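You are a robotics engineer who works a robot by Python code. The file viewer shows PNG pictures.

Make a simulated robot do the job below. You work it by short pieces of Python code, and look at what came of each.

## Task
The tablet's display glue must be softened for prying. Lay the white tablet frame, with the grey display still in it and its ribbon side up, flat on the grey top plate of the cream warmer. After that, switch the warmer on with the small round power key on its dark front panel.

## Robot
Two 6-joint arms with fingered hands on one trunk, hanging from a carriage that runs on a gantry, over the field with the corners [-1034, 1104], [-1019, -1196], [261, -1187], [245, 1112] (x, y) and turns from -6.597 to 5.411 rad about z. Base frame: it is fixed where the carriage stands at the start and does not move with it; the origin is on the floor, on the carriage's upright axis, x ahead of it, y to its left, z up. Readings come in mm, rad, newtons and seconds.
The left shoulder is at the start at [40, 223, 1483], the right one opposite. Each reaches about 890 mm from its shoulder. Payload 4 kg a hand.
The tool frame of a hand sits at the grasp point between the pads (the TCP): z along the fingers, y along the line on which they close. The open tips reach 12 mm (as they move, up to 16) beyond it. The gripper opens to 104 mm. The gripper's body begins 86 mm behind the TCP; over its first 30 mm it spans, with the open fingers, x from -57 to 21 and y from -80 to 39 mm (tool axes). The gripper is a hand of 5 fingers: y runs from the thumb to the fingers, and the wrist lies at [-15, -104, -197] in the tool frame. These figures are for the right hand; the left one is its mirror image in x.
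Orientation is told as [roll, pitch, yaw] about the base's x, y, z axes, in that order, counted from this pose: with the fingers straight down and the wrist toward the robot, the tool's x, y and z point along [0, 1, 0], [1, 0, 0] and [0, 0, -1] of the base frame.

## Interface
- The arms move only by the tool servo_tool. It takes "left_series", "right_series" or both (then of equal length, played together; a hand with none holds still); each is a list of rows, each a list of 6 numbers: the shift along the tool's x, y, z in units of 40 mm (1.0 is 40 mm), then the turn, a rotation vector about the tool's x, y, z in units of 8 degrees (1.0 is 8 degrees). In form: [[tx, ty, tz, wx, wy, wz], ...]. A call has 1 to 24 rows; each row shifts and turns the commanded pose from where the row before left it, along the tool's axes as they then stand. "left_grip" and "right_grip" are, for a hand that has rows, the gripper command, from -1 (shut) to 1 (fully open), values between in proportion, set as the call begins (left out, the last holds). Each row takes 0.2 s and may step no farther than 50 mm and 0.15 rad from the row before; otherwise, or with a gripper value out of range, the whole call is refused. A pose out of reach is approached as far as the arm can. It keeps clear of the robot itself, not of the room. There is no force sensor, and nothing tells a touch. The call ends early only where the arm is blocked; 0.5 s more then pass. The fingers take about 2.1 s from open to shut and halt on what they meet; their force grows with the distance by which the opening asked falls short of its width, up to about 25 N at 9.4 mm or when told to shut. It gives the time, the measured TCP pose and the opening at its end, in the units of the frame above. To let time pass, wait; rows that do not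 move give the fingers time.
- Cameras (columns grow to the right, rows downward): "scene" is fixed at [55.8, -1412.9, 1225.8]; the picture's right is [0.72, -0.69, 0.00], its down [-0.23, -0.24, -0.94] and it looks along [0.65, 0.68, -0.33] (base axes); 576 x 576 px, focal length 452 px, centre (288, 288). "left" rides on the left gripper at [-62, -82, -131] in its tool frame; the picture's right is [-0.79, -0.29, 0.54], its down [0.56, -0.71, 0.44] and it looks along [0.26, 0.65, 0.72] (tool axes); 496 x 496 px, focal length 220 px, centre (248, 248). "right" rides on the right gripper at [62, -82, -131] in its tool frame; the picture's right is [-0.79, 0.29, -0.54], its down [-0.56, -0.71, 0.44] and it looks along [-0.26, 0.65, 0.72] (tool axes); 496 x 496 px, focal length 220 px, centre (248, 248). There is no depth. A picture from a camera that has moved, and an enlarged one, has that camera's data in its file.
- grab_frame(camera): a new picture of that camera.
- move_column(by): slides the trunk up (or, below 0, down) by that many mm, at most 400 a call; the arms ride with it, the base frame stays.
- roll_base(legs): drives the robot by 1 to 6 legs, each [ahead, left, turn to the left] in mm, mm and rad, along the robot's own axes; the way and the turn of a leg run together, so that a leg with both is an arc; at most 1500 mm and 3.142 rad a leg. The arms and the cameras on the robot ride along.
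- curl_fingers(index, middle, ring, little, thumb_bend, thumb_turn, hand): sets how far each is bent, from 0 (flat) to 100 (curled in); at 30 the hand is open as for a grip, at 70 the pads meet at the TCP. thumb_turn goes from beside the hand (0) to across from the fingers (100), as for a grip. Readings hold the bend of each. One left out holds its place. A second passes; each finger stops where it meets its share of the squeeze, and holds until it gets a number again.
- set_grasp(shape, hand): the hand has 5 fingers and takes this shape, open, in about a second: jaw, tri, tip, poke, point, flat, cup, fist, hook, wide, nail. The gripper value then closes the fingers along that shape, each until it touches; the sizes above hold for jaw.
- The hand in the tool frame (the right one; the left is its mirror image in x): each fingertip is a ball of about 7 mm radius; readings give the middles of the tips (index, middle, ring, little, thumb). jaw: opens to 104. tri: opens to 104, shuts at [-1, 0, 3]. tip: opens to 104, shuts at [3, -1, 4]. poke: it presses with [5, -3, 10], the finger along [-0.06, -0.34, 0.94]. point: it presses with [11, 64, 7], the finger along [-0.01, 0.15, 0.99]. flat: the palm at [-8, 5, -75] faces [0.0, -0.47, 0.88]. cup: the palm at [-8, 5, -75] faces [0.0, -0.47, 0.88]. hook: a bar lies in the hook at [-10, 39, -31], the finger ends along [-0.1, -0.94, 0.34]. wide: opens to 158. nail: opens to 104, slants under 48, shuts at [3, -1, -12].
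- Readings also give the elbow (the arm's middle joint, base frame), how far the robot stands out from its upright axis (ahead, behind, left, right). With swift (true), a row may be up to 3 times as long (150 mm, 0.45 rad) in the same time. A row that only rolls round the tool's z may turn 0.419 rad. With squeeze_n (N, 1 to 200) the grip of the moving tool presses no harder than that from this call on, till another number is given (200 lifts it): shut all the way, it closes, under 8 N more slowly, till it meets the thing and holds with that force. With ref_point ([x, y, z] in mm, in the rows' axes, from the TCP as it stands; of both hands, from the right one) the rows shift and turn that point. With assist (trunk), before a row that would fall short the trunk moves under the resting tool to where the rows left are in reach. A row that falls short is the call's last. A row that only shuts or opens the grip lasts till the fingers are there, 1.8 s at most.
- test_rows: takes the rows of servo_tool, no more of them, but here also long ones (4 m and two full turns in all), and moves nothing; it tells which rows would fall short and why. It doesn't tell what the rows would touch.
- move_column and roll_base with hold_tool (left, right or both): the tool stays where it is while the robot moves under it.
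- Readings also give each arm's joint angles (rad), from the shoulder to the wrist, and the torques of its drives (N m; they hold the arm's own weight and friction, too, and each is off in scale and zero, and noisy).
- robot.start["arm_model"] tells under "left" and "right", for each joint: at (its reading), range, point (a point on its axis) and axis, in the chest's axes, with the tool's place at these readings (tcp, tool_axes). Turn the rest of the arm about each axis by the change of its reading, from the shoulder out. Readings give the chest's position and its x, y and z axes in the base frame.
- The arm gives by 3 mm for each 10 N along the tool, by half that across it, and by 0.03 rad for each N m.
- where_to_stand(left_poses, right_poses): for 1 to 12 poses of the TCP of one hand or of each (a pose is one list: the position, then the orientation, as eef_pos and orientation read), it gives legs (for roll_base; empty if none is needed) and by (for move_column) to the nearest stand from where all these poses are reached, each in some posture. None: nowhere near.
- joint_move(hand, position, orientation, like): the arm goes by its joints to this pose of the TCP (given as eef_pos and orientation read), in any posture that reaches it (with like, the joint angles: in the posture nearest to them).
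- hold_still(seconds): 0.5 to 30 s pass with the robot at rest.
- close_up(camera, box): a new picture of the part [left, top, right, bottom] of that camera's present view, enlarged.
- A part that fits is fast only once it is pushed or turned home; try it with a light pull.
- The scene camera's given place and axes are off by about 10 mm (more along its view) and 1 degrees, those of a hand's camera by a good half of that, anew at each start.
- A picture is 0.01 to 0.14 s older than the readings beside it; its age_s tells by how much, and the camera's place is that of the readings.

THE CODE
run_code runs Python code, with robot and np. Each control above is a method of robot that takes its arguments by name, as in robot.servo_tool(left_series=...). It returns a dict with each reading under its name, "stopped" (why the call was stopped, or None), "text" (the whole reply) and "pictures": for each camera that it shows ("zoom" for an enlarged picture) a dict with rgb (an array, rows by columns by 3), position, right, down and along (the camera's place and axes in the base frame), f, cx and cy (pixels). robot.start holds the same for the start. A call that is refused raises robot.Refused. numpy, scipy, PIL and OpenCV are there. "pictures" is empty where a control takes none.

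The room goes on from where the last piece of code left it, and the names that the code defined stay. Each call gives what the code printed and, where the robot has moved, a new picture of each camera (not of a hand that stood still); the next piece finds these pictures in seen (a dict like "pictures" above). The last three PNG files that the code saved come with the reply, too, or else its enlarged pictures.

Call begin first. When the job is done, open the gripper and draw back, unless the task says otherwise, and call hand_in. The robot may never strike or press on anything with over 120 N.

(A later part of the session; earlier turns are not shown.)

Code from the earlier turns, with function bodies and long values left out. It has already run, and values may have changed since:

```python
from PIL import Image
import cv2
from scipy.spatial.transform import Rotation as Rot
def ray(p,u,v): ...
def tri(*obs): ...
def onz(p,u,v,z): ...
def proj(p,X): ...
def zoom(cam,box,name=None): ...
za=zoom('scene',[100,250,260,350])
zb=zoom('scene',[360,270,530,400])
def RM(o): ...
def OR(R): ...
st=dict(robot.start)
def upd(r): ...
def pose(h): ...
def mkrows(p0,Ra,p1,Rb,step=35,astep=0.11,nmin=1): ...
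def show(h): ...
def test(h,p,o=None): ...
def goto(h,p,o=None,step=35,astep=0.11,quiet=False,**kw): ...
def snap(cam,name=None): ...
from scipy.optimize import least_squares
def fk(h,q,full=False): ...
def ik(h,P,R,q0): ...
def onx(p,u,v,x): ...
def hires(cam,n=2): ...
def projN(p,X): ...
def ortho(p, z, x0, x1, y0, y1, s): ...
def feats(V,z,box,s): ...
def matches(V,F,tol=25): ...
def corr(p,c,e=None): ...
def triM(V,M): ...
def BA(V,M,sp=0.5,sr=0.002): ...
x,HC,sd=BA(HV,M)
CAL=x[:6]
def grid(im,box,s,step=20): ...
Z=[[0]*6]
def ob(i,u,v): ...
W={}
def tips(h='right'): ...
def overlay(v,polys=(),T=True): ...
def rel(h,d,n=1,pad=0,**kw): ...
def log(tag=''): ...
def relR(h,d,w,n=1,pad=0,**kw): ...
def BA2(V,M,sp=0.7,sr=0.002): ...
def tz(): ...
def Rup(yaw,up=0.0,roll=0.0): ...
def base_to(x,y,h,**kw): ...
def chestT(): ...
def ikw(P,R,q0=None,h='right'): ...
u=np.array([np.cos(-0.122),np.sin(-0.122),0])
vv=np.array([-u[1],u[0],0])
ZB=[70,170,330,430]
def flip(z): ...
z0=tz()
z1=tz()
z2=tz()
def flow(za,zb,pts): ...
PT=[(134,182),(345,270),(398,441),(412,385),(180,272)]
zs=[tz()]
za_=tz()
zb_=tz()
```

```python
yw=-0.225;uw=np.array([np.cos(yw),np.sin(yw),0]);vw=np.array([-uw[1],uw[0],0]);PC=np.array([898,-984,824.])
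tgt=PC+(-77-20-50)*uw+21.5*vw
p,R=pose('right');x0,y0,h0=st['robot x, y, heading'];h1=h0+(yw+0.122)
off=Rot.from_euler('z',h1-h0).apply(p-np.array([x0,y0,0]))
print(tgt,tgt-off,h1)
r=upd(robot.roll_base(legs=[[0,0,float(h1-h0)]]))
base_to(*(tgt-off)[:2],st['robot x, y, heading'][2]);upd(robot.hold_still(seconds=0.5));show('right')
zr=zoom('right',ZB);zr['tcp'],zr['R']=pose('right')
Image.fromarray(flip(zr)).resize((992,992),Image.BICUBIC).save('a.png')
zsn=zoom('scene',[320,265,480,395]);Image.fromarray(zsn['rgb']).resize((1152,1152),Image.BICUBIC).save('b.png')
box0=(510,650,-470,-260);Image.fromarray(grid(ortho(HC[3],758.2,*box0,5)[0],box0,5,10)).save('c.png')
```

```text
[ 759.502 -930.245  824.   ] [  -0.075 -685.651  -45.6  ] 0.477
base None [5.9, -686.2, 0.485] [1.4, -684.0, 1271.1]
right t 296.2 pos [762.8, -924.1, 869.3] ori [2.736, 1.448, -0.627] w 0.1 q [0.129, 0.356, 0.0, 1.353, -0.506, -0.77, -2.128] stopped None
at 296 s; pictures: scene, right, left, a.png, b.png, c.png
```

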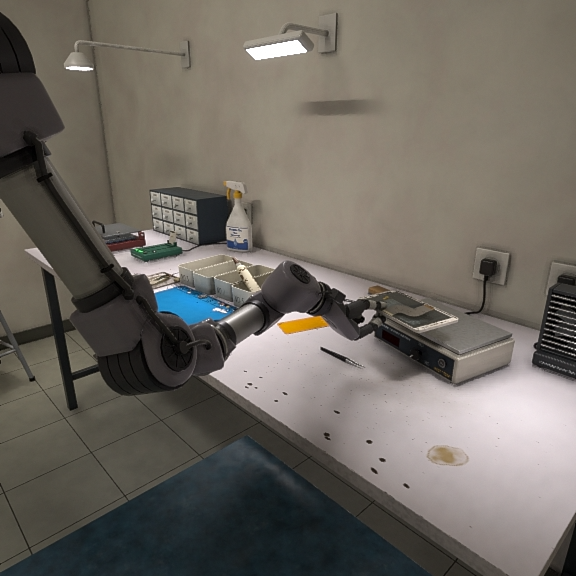

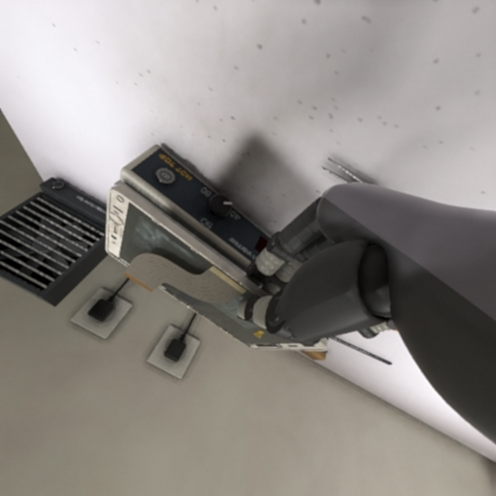

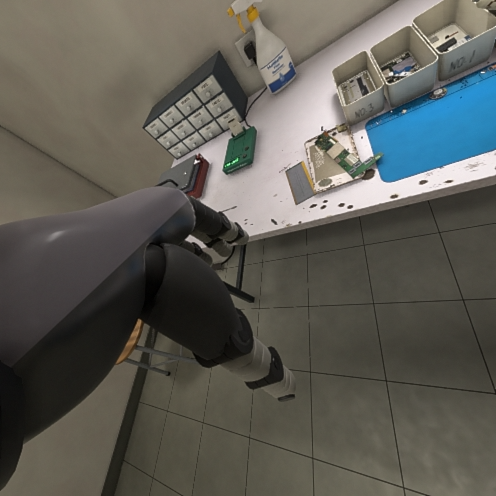

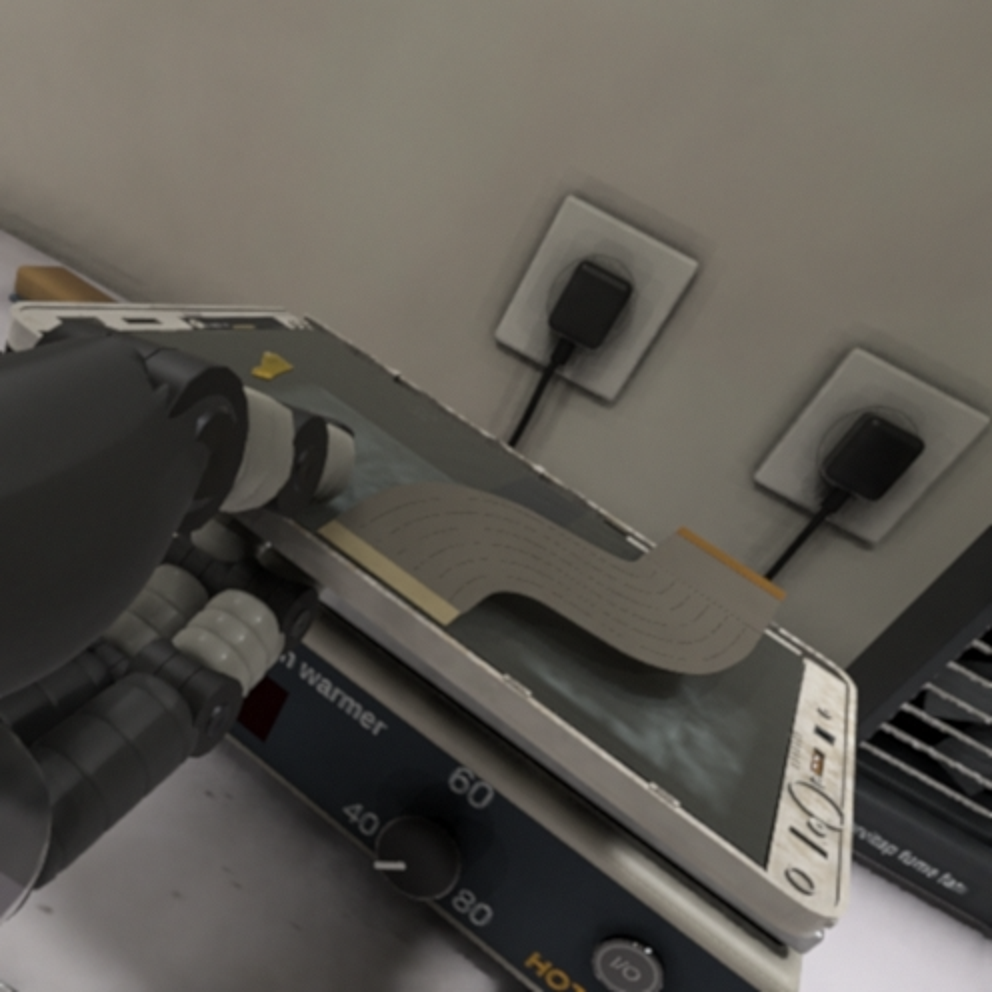

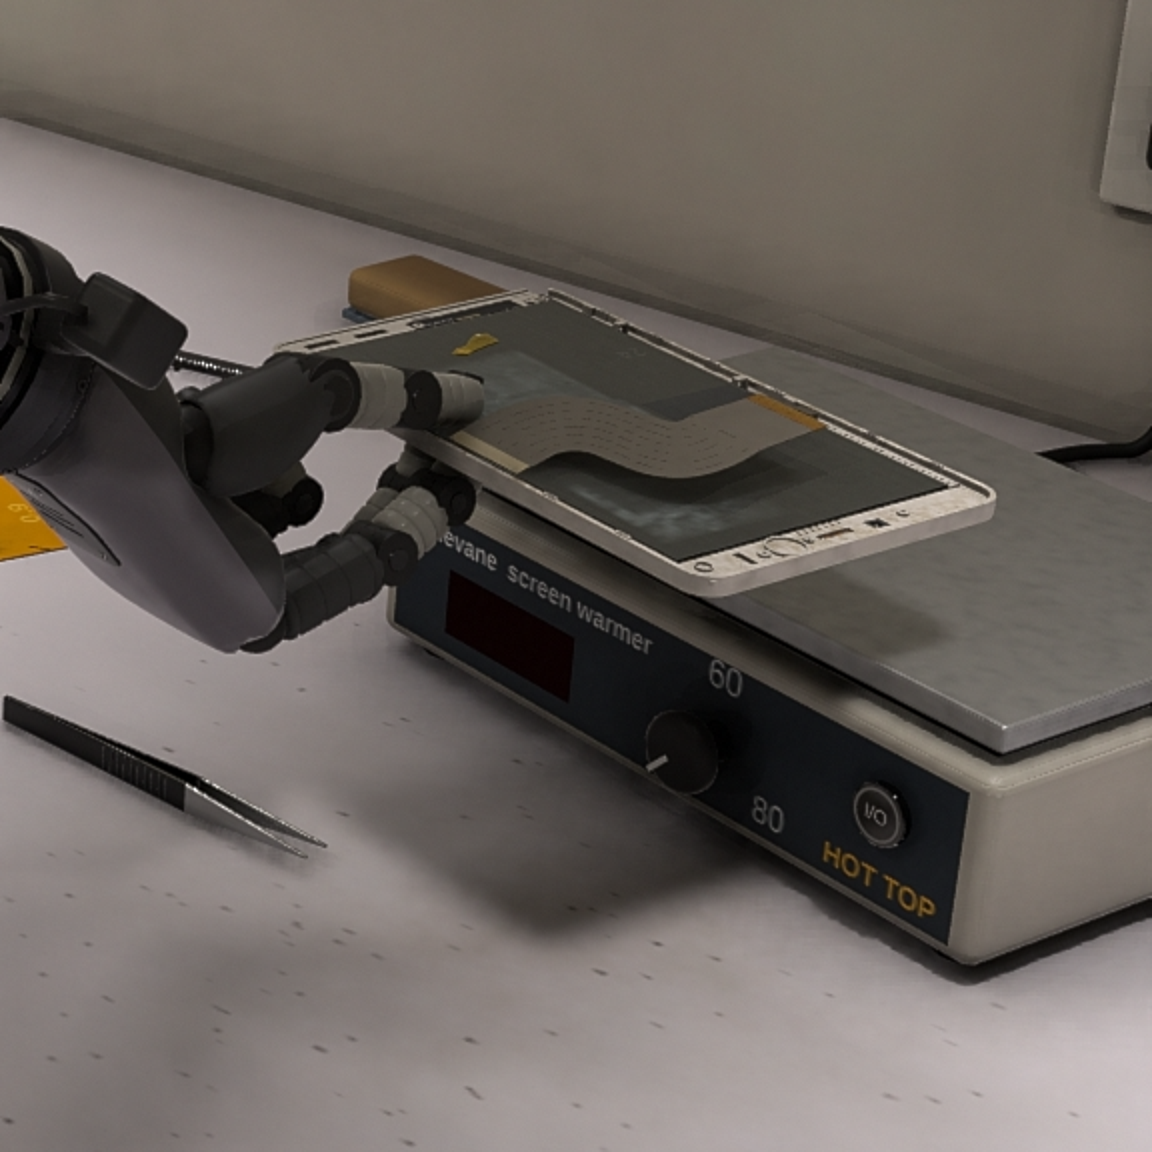

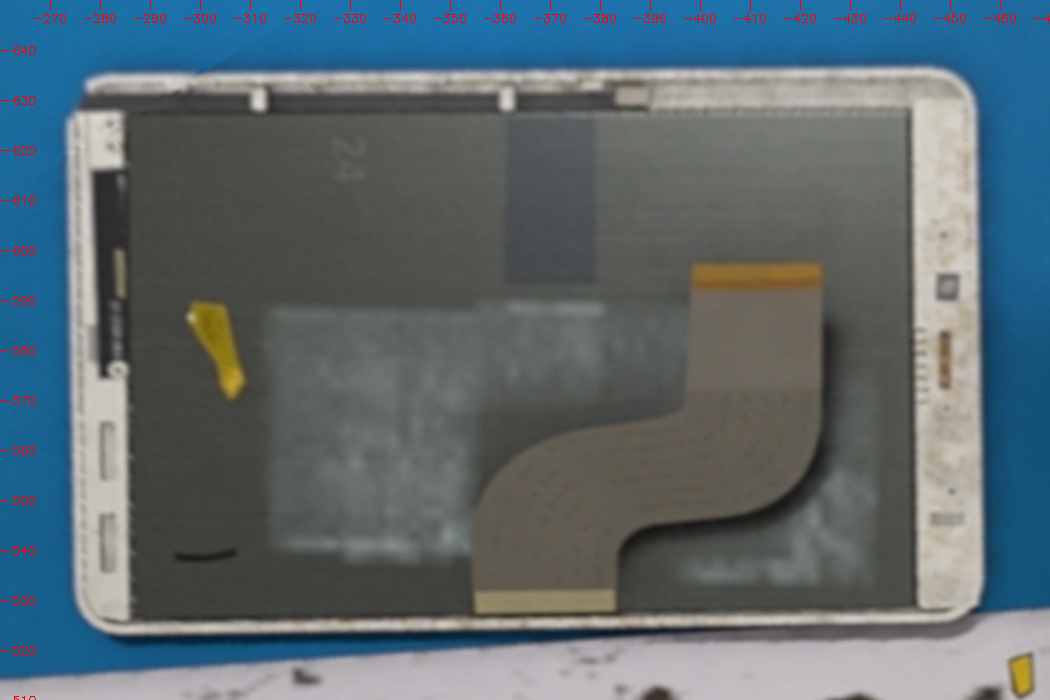

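```python
def scorr(p,x):
    q=dict(p);E=Rot.from_rotvec(x[3:6]).as_matrix();q['position']=p['position']+x[:3]
    for k in('right','down','along'): q[k]=E@p[k]
    return q
obsS=[(zb,(63,205),(848.5,-855,824)),(zb,(233,165),(999,-889,824)),(zb,(517,285),(948,-1113,824)),(zb,(337,345),(797,-1078.5,824)),(zb,(276,383),(791,-1049,789.5)),
(za,(229,388),(514,-465,751)),(za,(207,290),(581,-303,758.3)),(za,(375,272),(699,-354,759))]
def fS(x): return np.r_[np.concatenate([proj(scorr(p,x),X_)-uv for p,uv,X_ in obsS]),x[:3]/8,x[3:]/0.02]
sS=least_squares(fS,np.zeros(6),x_scale=[1,1,1,.002,.002,.002]);SC=sS.x;print(SC,sS.fun[:16])
C0=np.array([580.3,-365.3,752.6]);R00=Rot.from_euler('z',0.009).as_matrix()
MP={'tape':(581,-303,758.3),'O':(532,-448.7,757.5),'sq':(592.5,-449.5,757.5),'srf':(532,-383,759),'slf':(532,-354.5,759),'dfr':(628,-442,758.2),'dnr':(528,-443.5,758.2),'dfl':(627.5,-286,758.2)}
MP={k:R00.T@(np.array(a)-C0) for k,a in MP.items()}
oh={'tape':(271,366),'O':(798,881),'sq':(826,736),'srf':(460,612),'slf':(334,521),'dfr':(804,658),'dnr':(765,868)}
os_={'tape':(476,344),'O':(703,567),'sq':(878,523),'srf':(529,466),'dfr':(965,484),'dnr':(677,561),'dfl':(520,304)}
zh=corr(zr,CAL);zs_=scorr(zsn,SC)
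def fitT(uh,us):
    def f(x):
        R=Rot.from_euler('xyz',x[3:]).as_matrix();r=[]
        if uh: r+=[proj(zh,x[:3]+R@MP[k])-(496-np.array(a)/2) for k,a in oh.items()]
        if us: r+=[proj(zs_,x[:3]+R@MP[k])-np.array(a)/2 for k,a in os_.items()]
        return np.concatenate(r)
    s=least_squares(f,[800,-955,866,0,0,-0.22],x_scale=[1,1,1,.01,.01,.01]);print(s.x,np.abs(s.fun).max().round(1));return s.x
xh=fitT(1,0);xs=fitT(0,1);xb=fitT(1,1)
print('key seen',tri((zh,496-625/2,496-967/2),(zs_,876/2,815/2)))
Xk=np.array([791,-1049,789.5]);print((496-proj(zh,Xk))*2,proj(zs_,Xk)*2)
```

```text
[  1.236  -5.663 -12.637  -0.006   0.002   0.024] [-0.1   -0.193 -2.886 -0.169  1.903  0.071  0.493 -0.647 -0.635  1.3    1.153 -0.238  0.751  0.544 -1.116 -0.69 ]
[ 799.379 -953.874  866.122    0.013    0.007   -0.238] 1.6
[ 784.289 -962.375  874.017    0.011    0.021   -0.2  ] 9.3
[ 799.641 -953.518  866.444    0.018    0.001   -0.214] 13.2
key seen (array([  792.406, -1048.424,   788.176]), [1.1, 1.1])
[632.69  966.289] [873.205 816.514]
at 296 s; pictures: none, as the robot has not moved
```

```python
Rt=Rot.from_euler('xyz',xh[3:]).as_matrix()
for k in oh:
    if k in os_: print(k,tri((zh,*(496-np.array(oh[k])/2)),(zs_,*(np.array(os_[k])/2))),xh[:3]+Rt@MP[k])
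p,R=pose('right');Tin=(R.T@(xh[:3]-p),R.T@Rt);print(Tin[0])
def hand_for(c,Rtab):
    Rh=Rtab@Tin[1].T;return c-Rh@Tin[0],Rh
Rtab=Rot.from_euler('xyz',[0,0,yw]).as_matrix()
ph,Rh=hand_for(PC,Rtab)
T_=ph+np.array(st['right_fingertips'])@Rh.T
print('tips in plate frame if centred',np.c_[(T_-PC)@uw,(T_-PC)@vw,T_[:,2]-824])
# warmer body's front face from its top and bottom corner
print('panel u',[( (np.array(X_)-PC)@uw,(np.array(X_)-PC)@vw) for X_ in (W['key'],W['knob'],W['FR'],W['FL'])])
```

```text
tape (array([ 821.063, -891.493,  871.096]), [0.7, 0.7]) [ 815.307 -893.72   872.608]
O (array([  733.968, -1024.07 ,   870.253]), [0.9, 0.9]) [  732.175 -1023.002   870.294]
sq (array([  791.758, -1039.421,   870.391]), [0.8, 0.8]) [  790.644 -1038.563   869.869]
srf (array([ 751.236, -959.282,  872.702]), [0.8, 0.8]) [ 748.24  -959.322  872.628]
dfr (array([  832.61 , -1041.526,   869.932]), [1.2, 1.2]) [  826.902 -1039.976   870.421]
dnr (array([  731.821, -1017.894,   870.509]), [0.9, 0.9]) [  729.57  -1016.993   871.088]
[20.721  8.922 41.541]
tips in plate frame if centred [[ -37.464   13.774   -2.814]
 [ -37.843   29.572   -4.912]
 [-108.71    46.16    -3.183]
 [-112.893   61.901   -2.106]
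 [ -39.778   20.061   10.355]]
panel u [(np.float64(-89.52517181110387), np.float64(-87.17397723201562)), (np.float64(-99.99671509674788), np.float64(-25.624750101184596)), (np.float64(-77.57239337033808), np.float64(-114.19162742751895)), (np.float64(-76.94964164584471), np.float64(114.6139799523468))]
at 296 s; pictures: none, as the robot has not moved
```

```python
Tin=(R.T@(np.array([801,-954.3,866.1])-p),R.T@Rot.from_euler('xyz',[0.013,0.008,-0.236]).as_matrix())
ph,Rh=hand_for(PC-56.5*uw,Rtab);print(ph,ikw(ph,Rh))
goto('right',ph+[0,0,35]-5*uw,Rh,step=8,astep=0.02)
goto('right',ph+[0,0,9],Rh,step=5,astep=0.02);upd(robot.hold_still(seconds=0.5));show('right')
T_=tips();print(np.c_[(T_-PC)@uw,(T_-PC)@vw,T_[:,2]-824]);print(st['right_joint torques'])
z8=tz()
Image.fromarray(flip(z8)).resize((992,992),Image.BICUBIC).save('a.png')
zsn=zoom('scene',[350,285,490,385]);Image.fromarray(zsn['rgb']).resize((1152,1152),Image.BICUBIC).save('b.png')
```

```text
[ 804.379 -941.577  826.58 ] (array([ 0.274,  0.366,  0.   ,  0.969, -0.654, -0.53 , -1.979]), 0.0)
right t 297.7 pos [800.3, -939.5, 862.5] ori [2.654, 1.434, -0.696] w 0.1 q [0.232, 0.386, 0.0, 1.157, -0.513, -0.658, -2.122] stopped None
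right t 299.2 pos [805.5, -941.6, 835.1] ori [2.652, 1.434, -0.696] w 0.1 q [0.264, 0.37, 0.0, 1.018, -0.611, -0.564, -2.025] stopped None
right t 299.7 pos [805.6, -941.9, 835.5] ori [2.653, 1.435, -0.701] w 0.1 q [0.264, 0.372, 0.0, 1.019, -0.609, -0.564, -2.026] stopped None
[[ -94.37    13.81     6.073]
 [ -94.675   29.604    3.937]
 [-165.465   46.524    5.585]
 [-169.576   62.286    6.622]
 [ -96.662   20.139   19.226]]
[19.84, 12.18, -0.22, 9.38, -0.86, 0.4, -0.19]
at 300 s; pictures: scene, right, a.png, b.png
```

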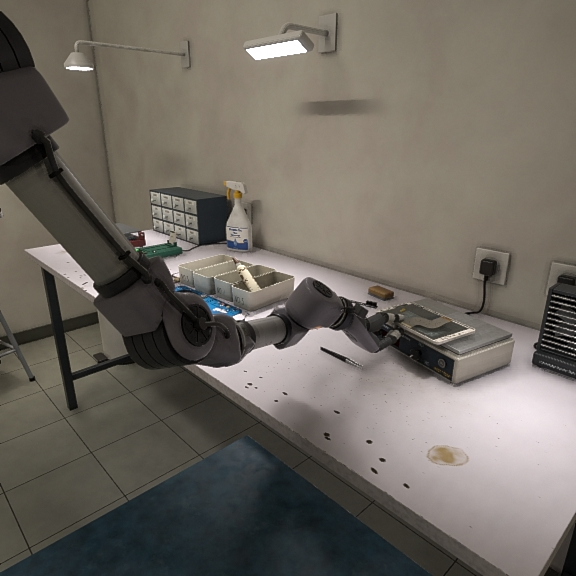

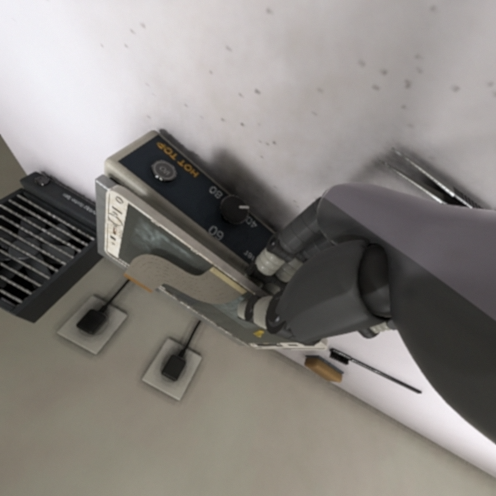

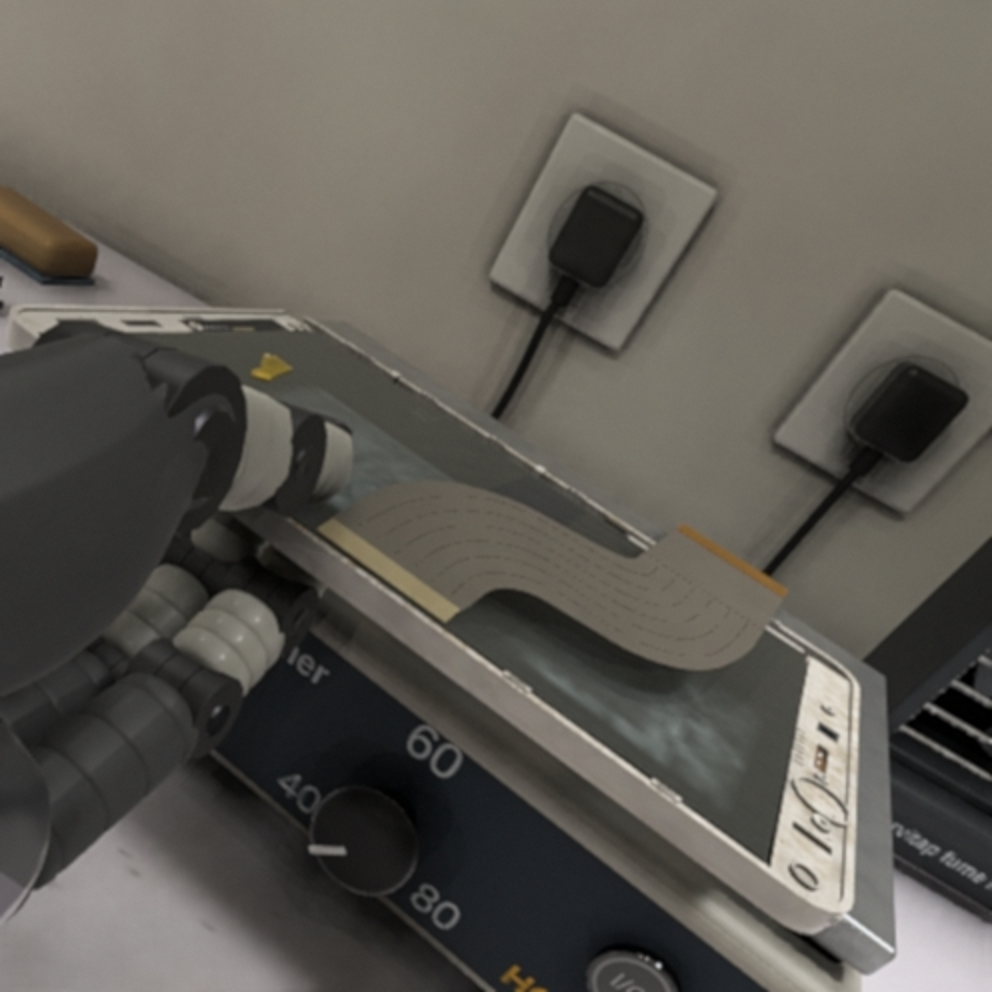

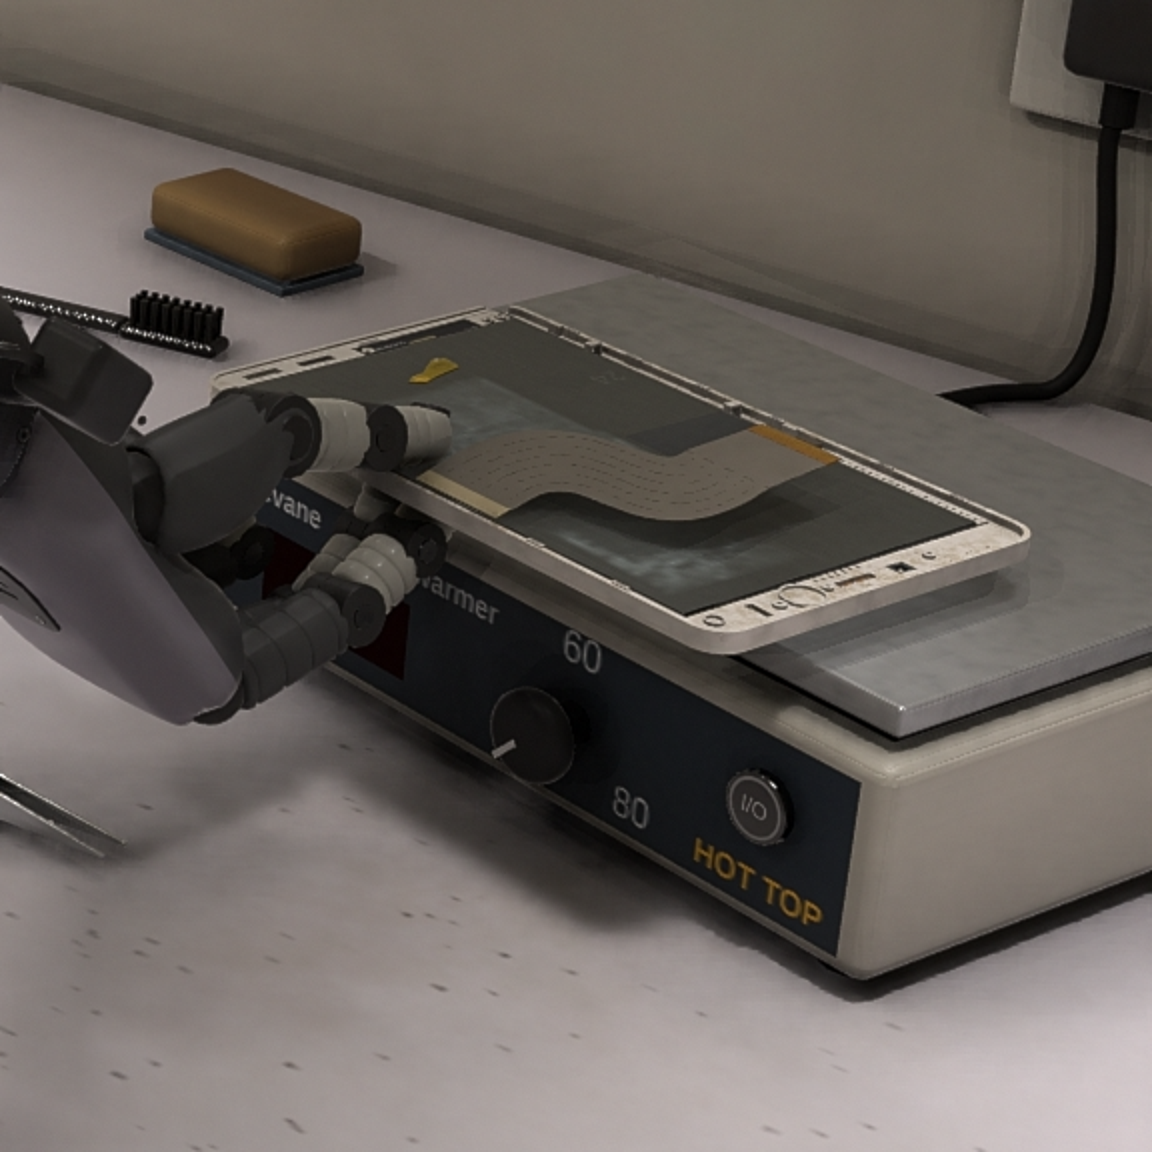

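```python
SB=[350,285,490,385]
def track(za,zb,pts,w=12,s=40):
    a=cv2.cvtColor(za['rgb'],cv2.COLOR_RGB2GRAY);b=cv2.cvtColor(zb['rgb'],cv2.COLOR_RGB2GRAY);out=[]
    for x_,y_ in pts:
        T=a[y_-w:y_+w,x_-w:x_+w];m=cv2.matchTemplate(b[y_-s:y_+s,x_-s:x_+s],T,cv2.TM_CCOEFF_NORMED);_,sc_,_,(i,j)=cv2.minMaxLoc(m)
        out.append((i-(s-w),j-(s-w),round(sc_,2)))
    return out
SP=[(217,185),(357,310),(460,280),(250,160),(368,203)]
rel('right',[0,0,-5],n=3,pad=1);print(st['right_eef_pos'],st['right_joint torques'],track(zsn,zoom('scene',SB),SP))
for i in range(3):
    rel('right',[0,0,-1.3],pad=1);z=zoom('scene',SB);print(st['right_eef_pos'],st['right_joint torques'],track(zsn,z,SP))
Image.fromarray(z['rgb']).resize((1152,1152),Image.BICUBIC).save('b.png')
Image.fromarray(flip(tz())).resize((992,992),Image.BICUBIC).save('a.png')
```

```text
[805.4, -940.6, 830.4] [19.75, 10.65, -0.31, 8.65, -0.87, 0.42, -0.15] [(0, 10, 0.97), (-1, 11, 0.96), (-1, 11, 0.98), (0, 10, 0.84), (-1, 10, 0.95)]
[804.3, -940.2, 828.3] [21.08, 10.81, -0.34, 9.08, -0.83, 0.44, -0.2] [(-1, 13, 0.9), (-3, 15, 0.99), (-3, 15, 0.98), (-2, 13, 0.89), (-2, 14, 0.97)]
[804.1, -940.1, 828.1] [19.64, 10.96, -0.09, 9.19, -0.88, 0.43, -0.12] [(-1, 13, 0.88), (-3, 15, 0.99), (-3, 15, 0.97), (-2, 13, 0.92), (-2, 14, 0.96)]
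[803.8, -940.8, 827.9] [20.98, 10.97, -0.15, 9.1, -0.85, 0.4, -0.15] [(-2, 16, 0.96), (-4, 20, 0.98), (-5, 20, 0.93), (-3, 15, 0.85), (-4, 17, 0.93)]
at 302 s; pictures: scene, right, b.png, a.png
```

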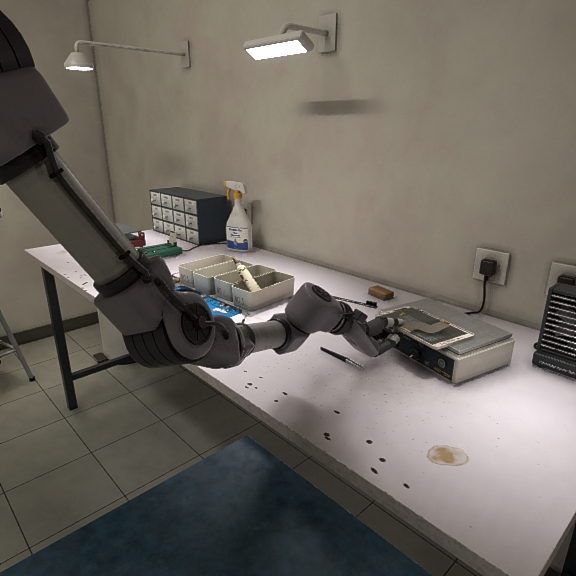

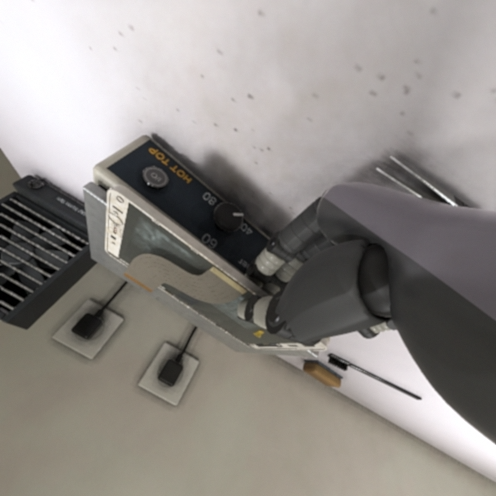

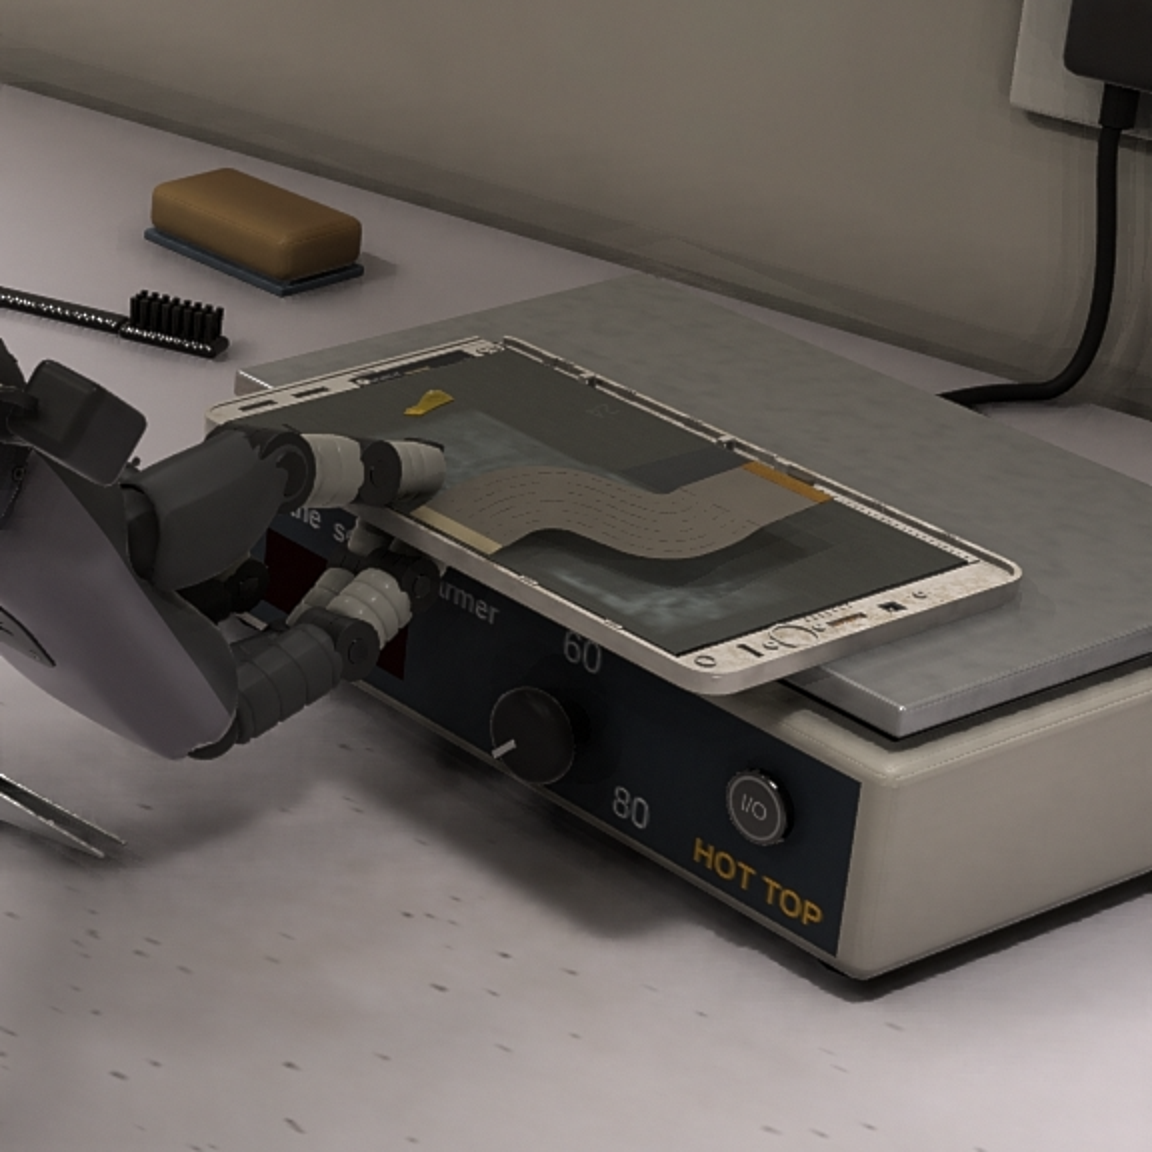

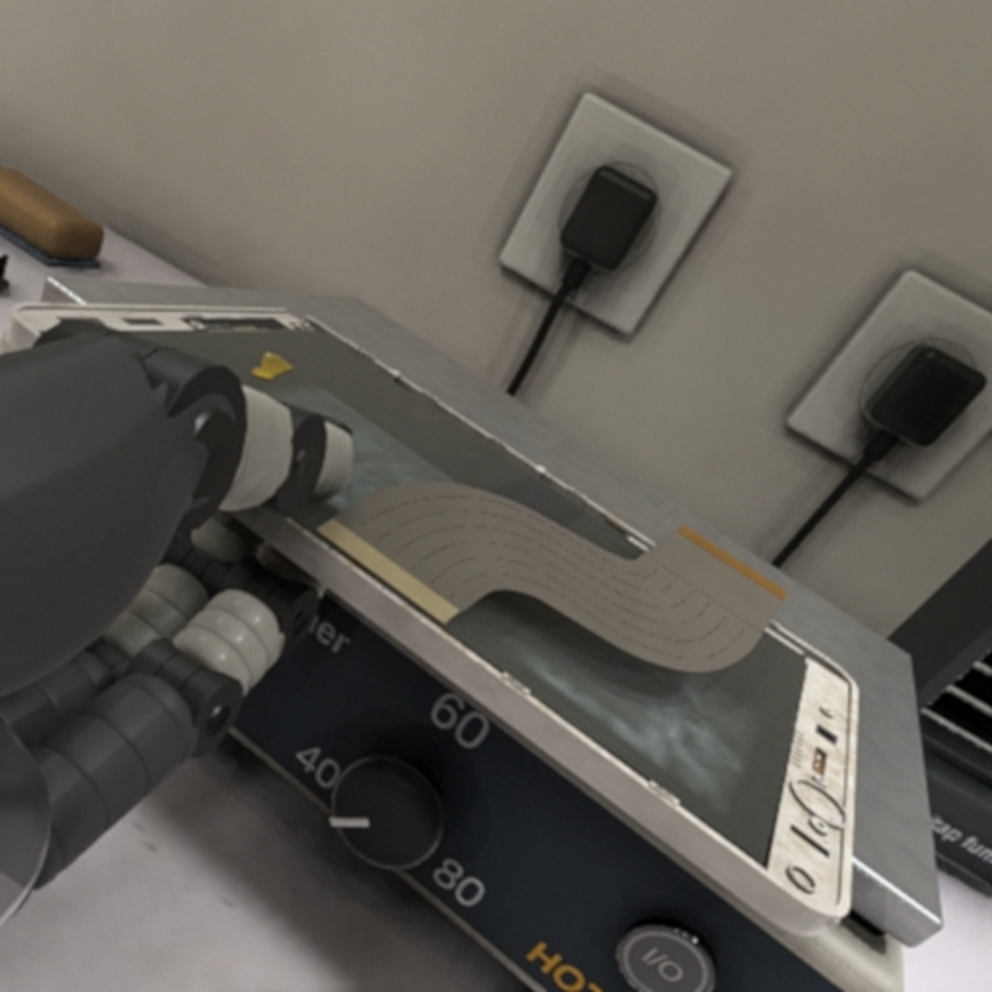

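```python
prev=track(zsn,z,SP)
for i in range(3):
    rel('right',np.array([0,0,-1.0])+0.5*uw,pad=1);z=zoom('scene',SB);t=track(zsn,z,SP);print(st['right_eef_pos'],st['right_joint torques'],t)
    if t[2][1]<prev[2][1] or st['right_joint torques'][5]<0.25 or st['right_eef_pos'][2]<825.5: break
    prev=t
T_=tips();print(np.c_[(T_-PC)@uw,(T_-PC)@vw,T_[:,2]-824])
Image.fromarray(z['rgb']).resize((1152,1152),Image.BICUBIC).save('b.png')
```

```text
[805.7, -940.0, 826.5] [19.57, 11.32, -0.11, 8.31, -0.73, 0.31, -0.14] [(-2, 16, 0.9), (-2, 22, 0.95), (-3, 19, 0.9), (-2, 13, 0.88), (-2, 15, 0.95)]
[[ -94.663   15.702   -2.917]
 [ -95.011   31.496   -5.048]
 [-165.857   48.196   -3.566]
 [-170.02    63.945   -2.534]
 [ -97.385   22.649   10.752]]
at 303 s; pictures: scene, b.png
```

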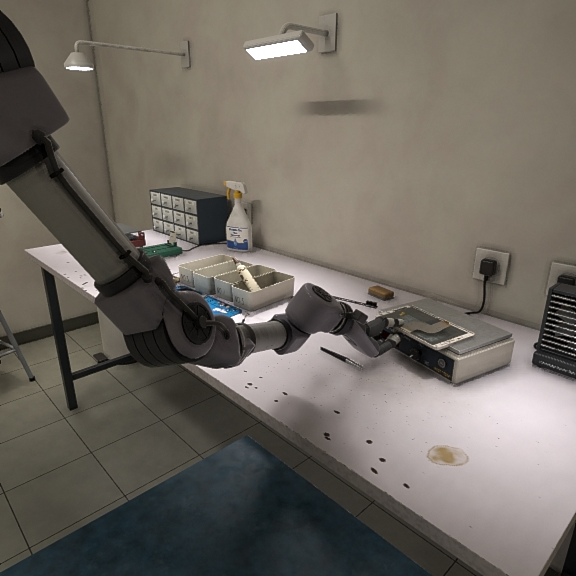

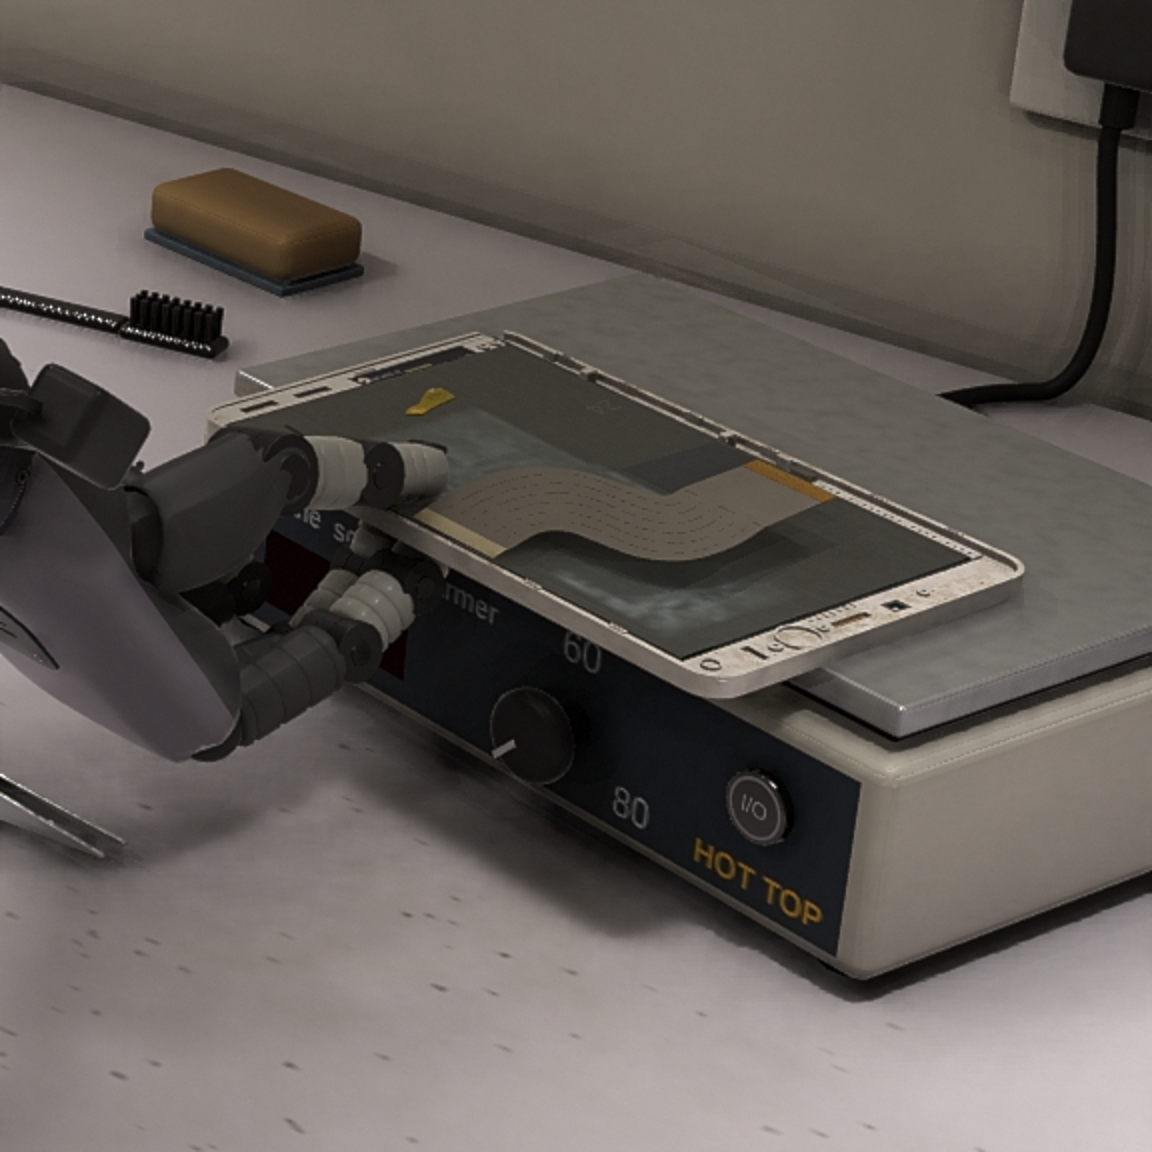

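```python
upd(robot.servo_tool(right_series=Z*3,right_grip=-0.8));print(st['right_gripper_width'],track(zsn,zoom('scene',SB),SP))
upd(robot.servo_tool(right_series=Z*4,right_grip=-0.55));upd(robot.hold_still(seconds=0.5));z=zoom('scene',SB);print(st['right_gripper_width'],track(zsn,z,SP),st['right_joint torques'])
T_=tips();print(np.c_[(T_-PC)@uw,(T_-PC)@vw,T_[:,2]-824])
Image.fromarray(z['rgb']).resize((1152,1152),Image.BICUBIC).save('b.png')
Image.fromarray(flip(tz())).resize((992,992),Image.BICUBIC).save('a.png')
```

```text
9.1 [(-1, 16, 0.84), (-2, 21, 0.93), (-2, 20, 0.93), (-2, 15, 0.84), (-2, 18, 0.93)]
20.8 [(-15, -6, 0.39), (-2, 21, 0.93), (-2, 20, 0.93), (-2, 15, 0.84), (-2, 18, 0.93)] [19.14, 10.9, -0.42, 8.4, -0.62, 0.21, -0.13]
[[ -93.449   14.384  -14.99 ]
 [ -93.614   31.547  -16.099]
 [-155.322   47.735    1.715]
 [-163.294   63.115    2.079]
 [ -99.492   23.008   21.678]]
at 306 s; pictures: scene, right, b.png, a.png
```

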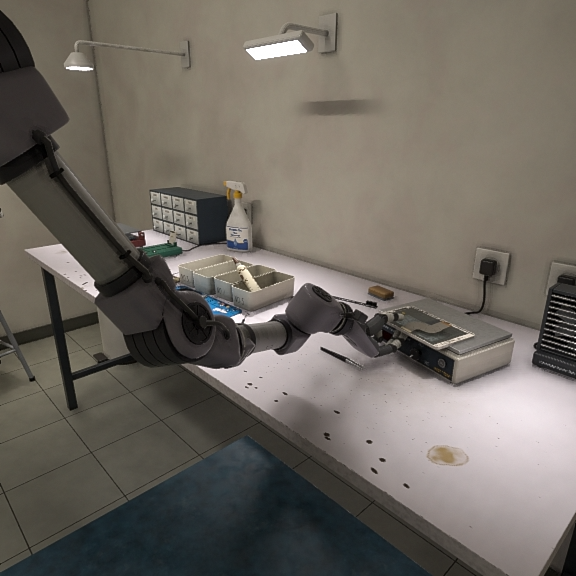

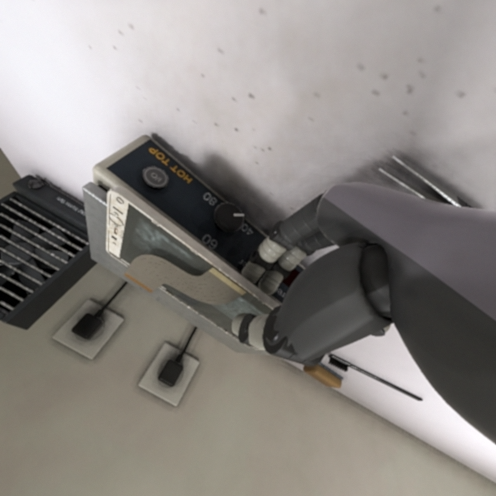

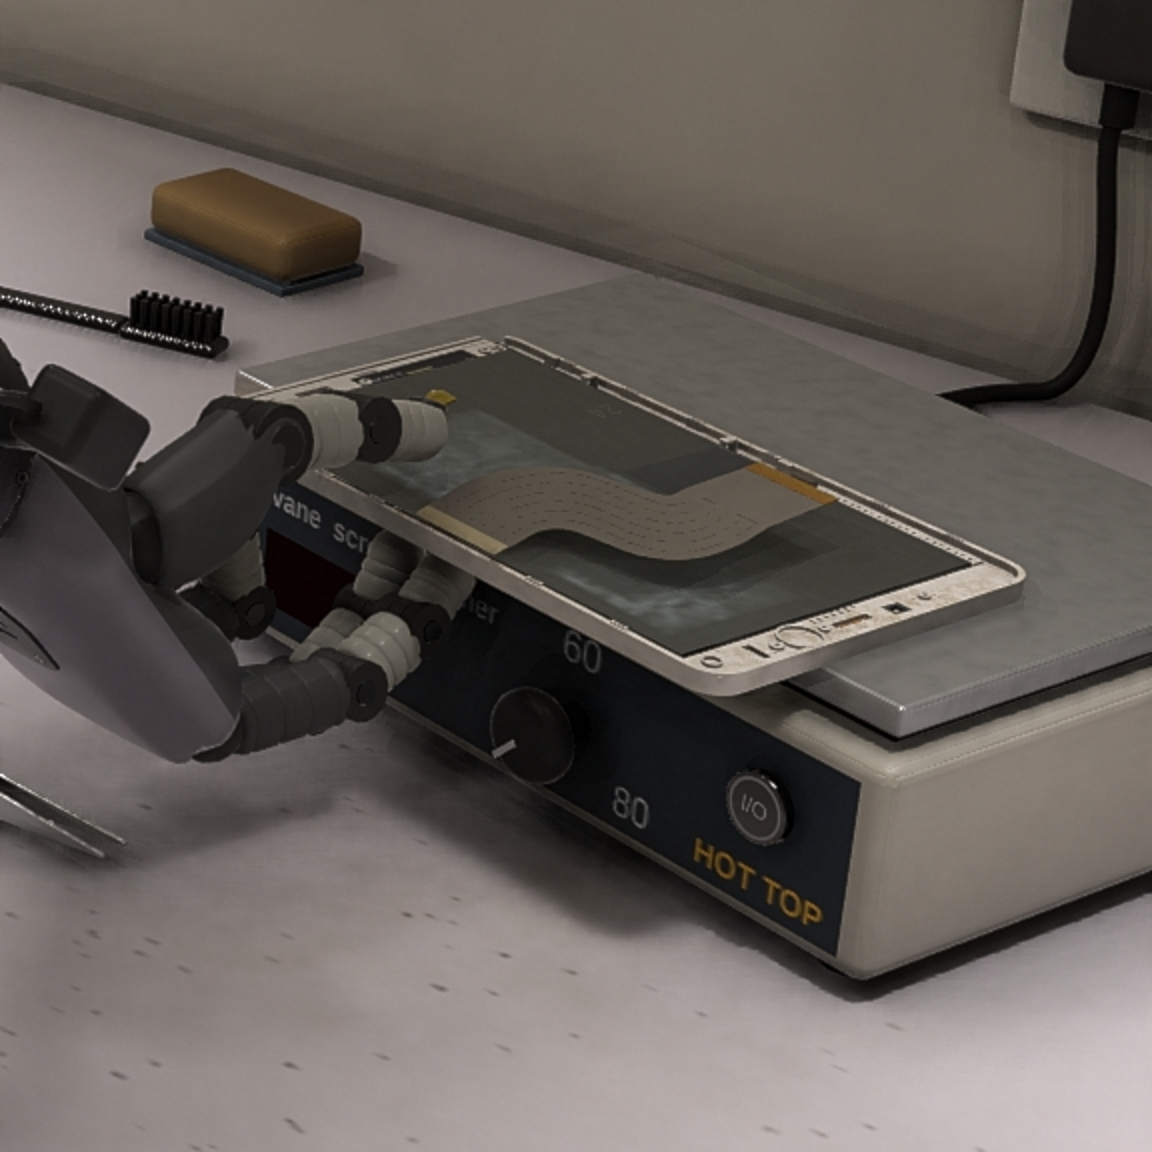

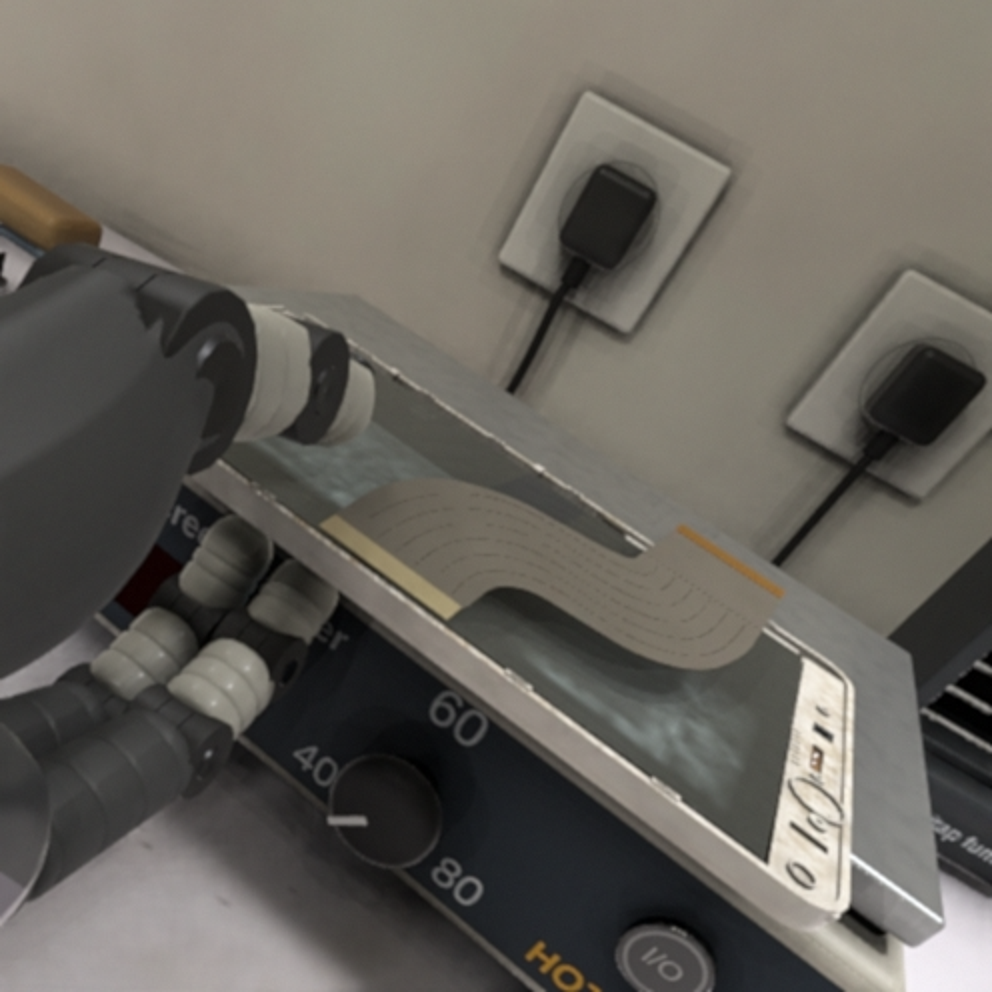

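```python
def pf(X_):
    X_=np.atleast_2d(X_);return np.c_[(X_-PC)@uw,(X_-PC)@vw,X_[:,2]-824].round(1)
rel('right',-36*uw,n=6)
rel('right',-25*uw+[0,0,55],n=4)
Rp=Rup(yw,-0.44)
p,R=pose('right');print(ikw(p+[0,0,20],Rp))
goto('right',p+[0,0,25],Rp)
upd(robot.servo_tool(right_series=Z*6,right_grip=1.0,squeeze_n=200));upd(robot.hold_still(seconds=0.5));print(st['right_fingertips']);print(pf(tips()))
v=corr(hires('right'),CAL)
def orthoP(v,z,s=4,U=(-140,100),V=(-135,135)):
    us=U[1]-(np.arange(int((U[1]-U[0])*s))+.5)/s;vs=V[1]-(np.arange(int((V[1]-V[0])*s))+.5)/s
    X_=PC*[1,1,0]+us[:,None,None]*uw+vs[None,:,None]*vw+np.array([0,0,z])
    uv,zz=projN(v,X_);uv[zz<=0]=-10
    im=cv2.remap(v['rgb'],(uv[...,0]-.5).astype('f4'),(uv[...,1]-.5).astype('f4'),cv2.INTER_CUBIC)
    im=(255*(im/255.)**0.75).astype('u1')
    cv2.rectangle(im,(int((V[1]-114.5)*s),int((U[1]-77)*s)),(int((V[1]+114.5)*s),int((U[1]+77)*s)),(255,0,0),1)
    return grid(im,(U[0],U[1],V[0],V[1]),s)
Image.fromarray(orthoP(v,830.3)).save('a.png')
z=zoom('scene',[330,250,500,400]);Image.fromarray(z['rgb']).save('b.png')
```

```text
(array([ 0.283,  0.514,  0.   ,  1.598,  0.204, -1.505, -2.456]), 0.0)
right t 311.0 pos [745.9, -928.1, 905.2] ori [-0.018, 1.128, 2.905] w 20.8 q [0.288, 0.527, 0.0, 1.604, 0.223, -1.511, -2.457] stopped None
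[[10.6, 57.2, 3.8], [-10.4, 59.6, 4.1], [-26.2, -7.7, -54.6], [-41.6, -10.0, -62.2], [-0.2, -59.5, 1.2]]
[[-181.5   10.3   27.7]
 [-182.4   31.3   25.6]
 [-207.    46.3  111.6]
 [-213.    61.6  117. ]
 [-134.4   20.4  134.6]]
at 319 s; pictures: scene, right, a.png, b.png
```

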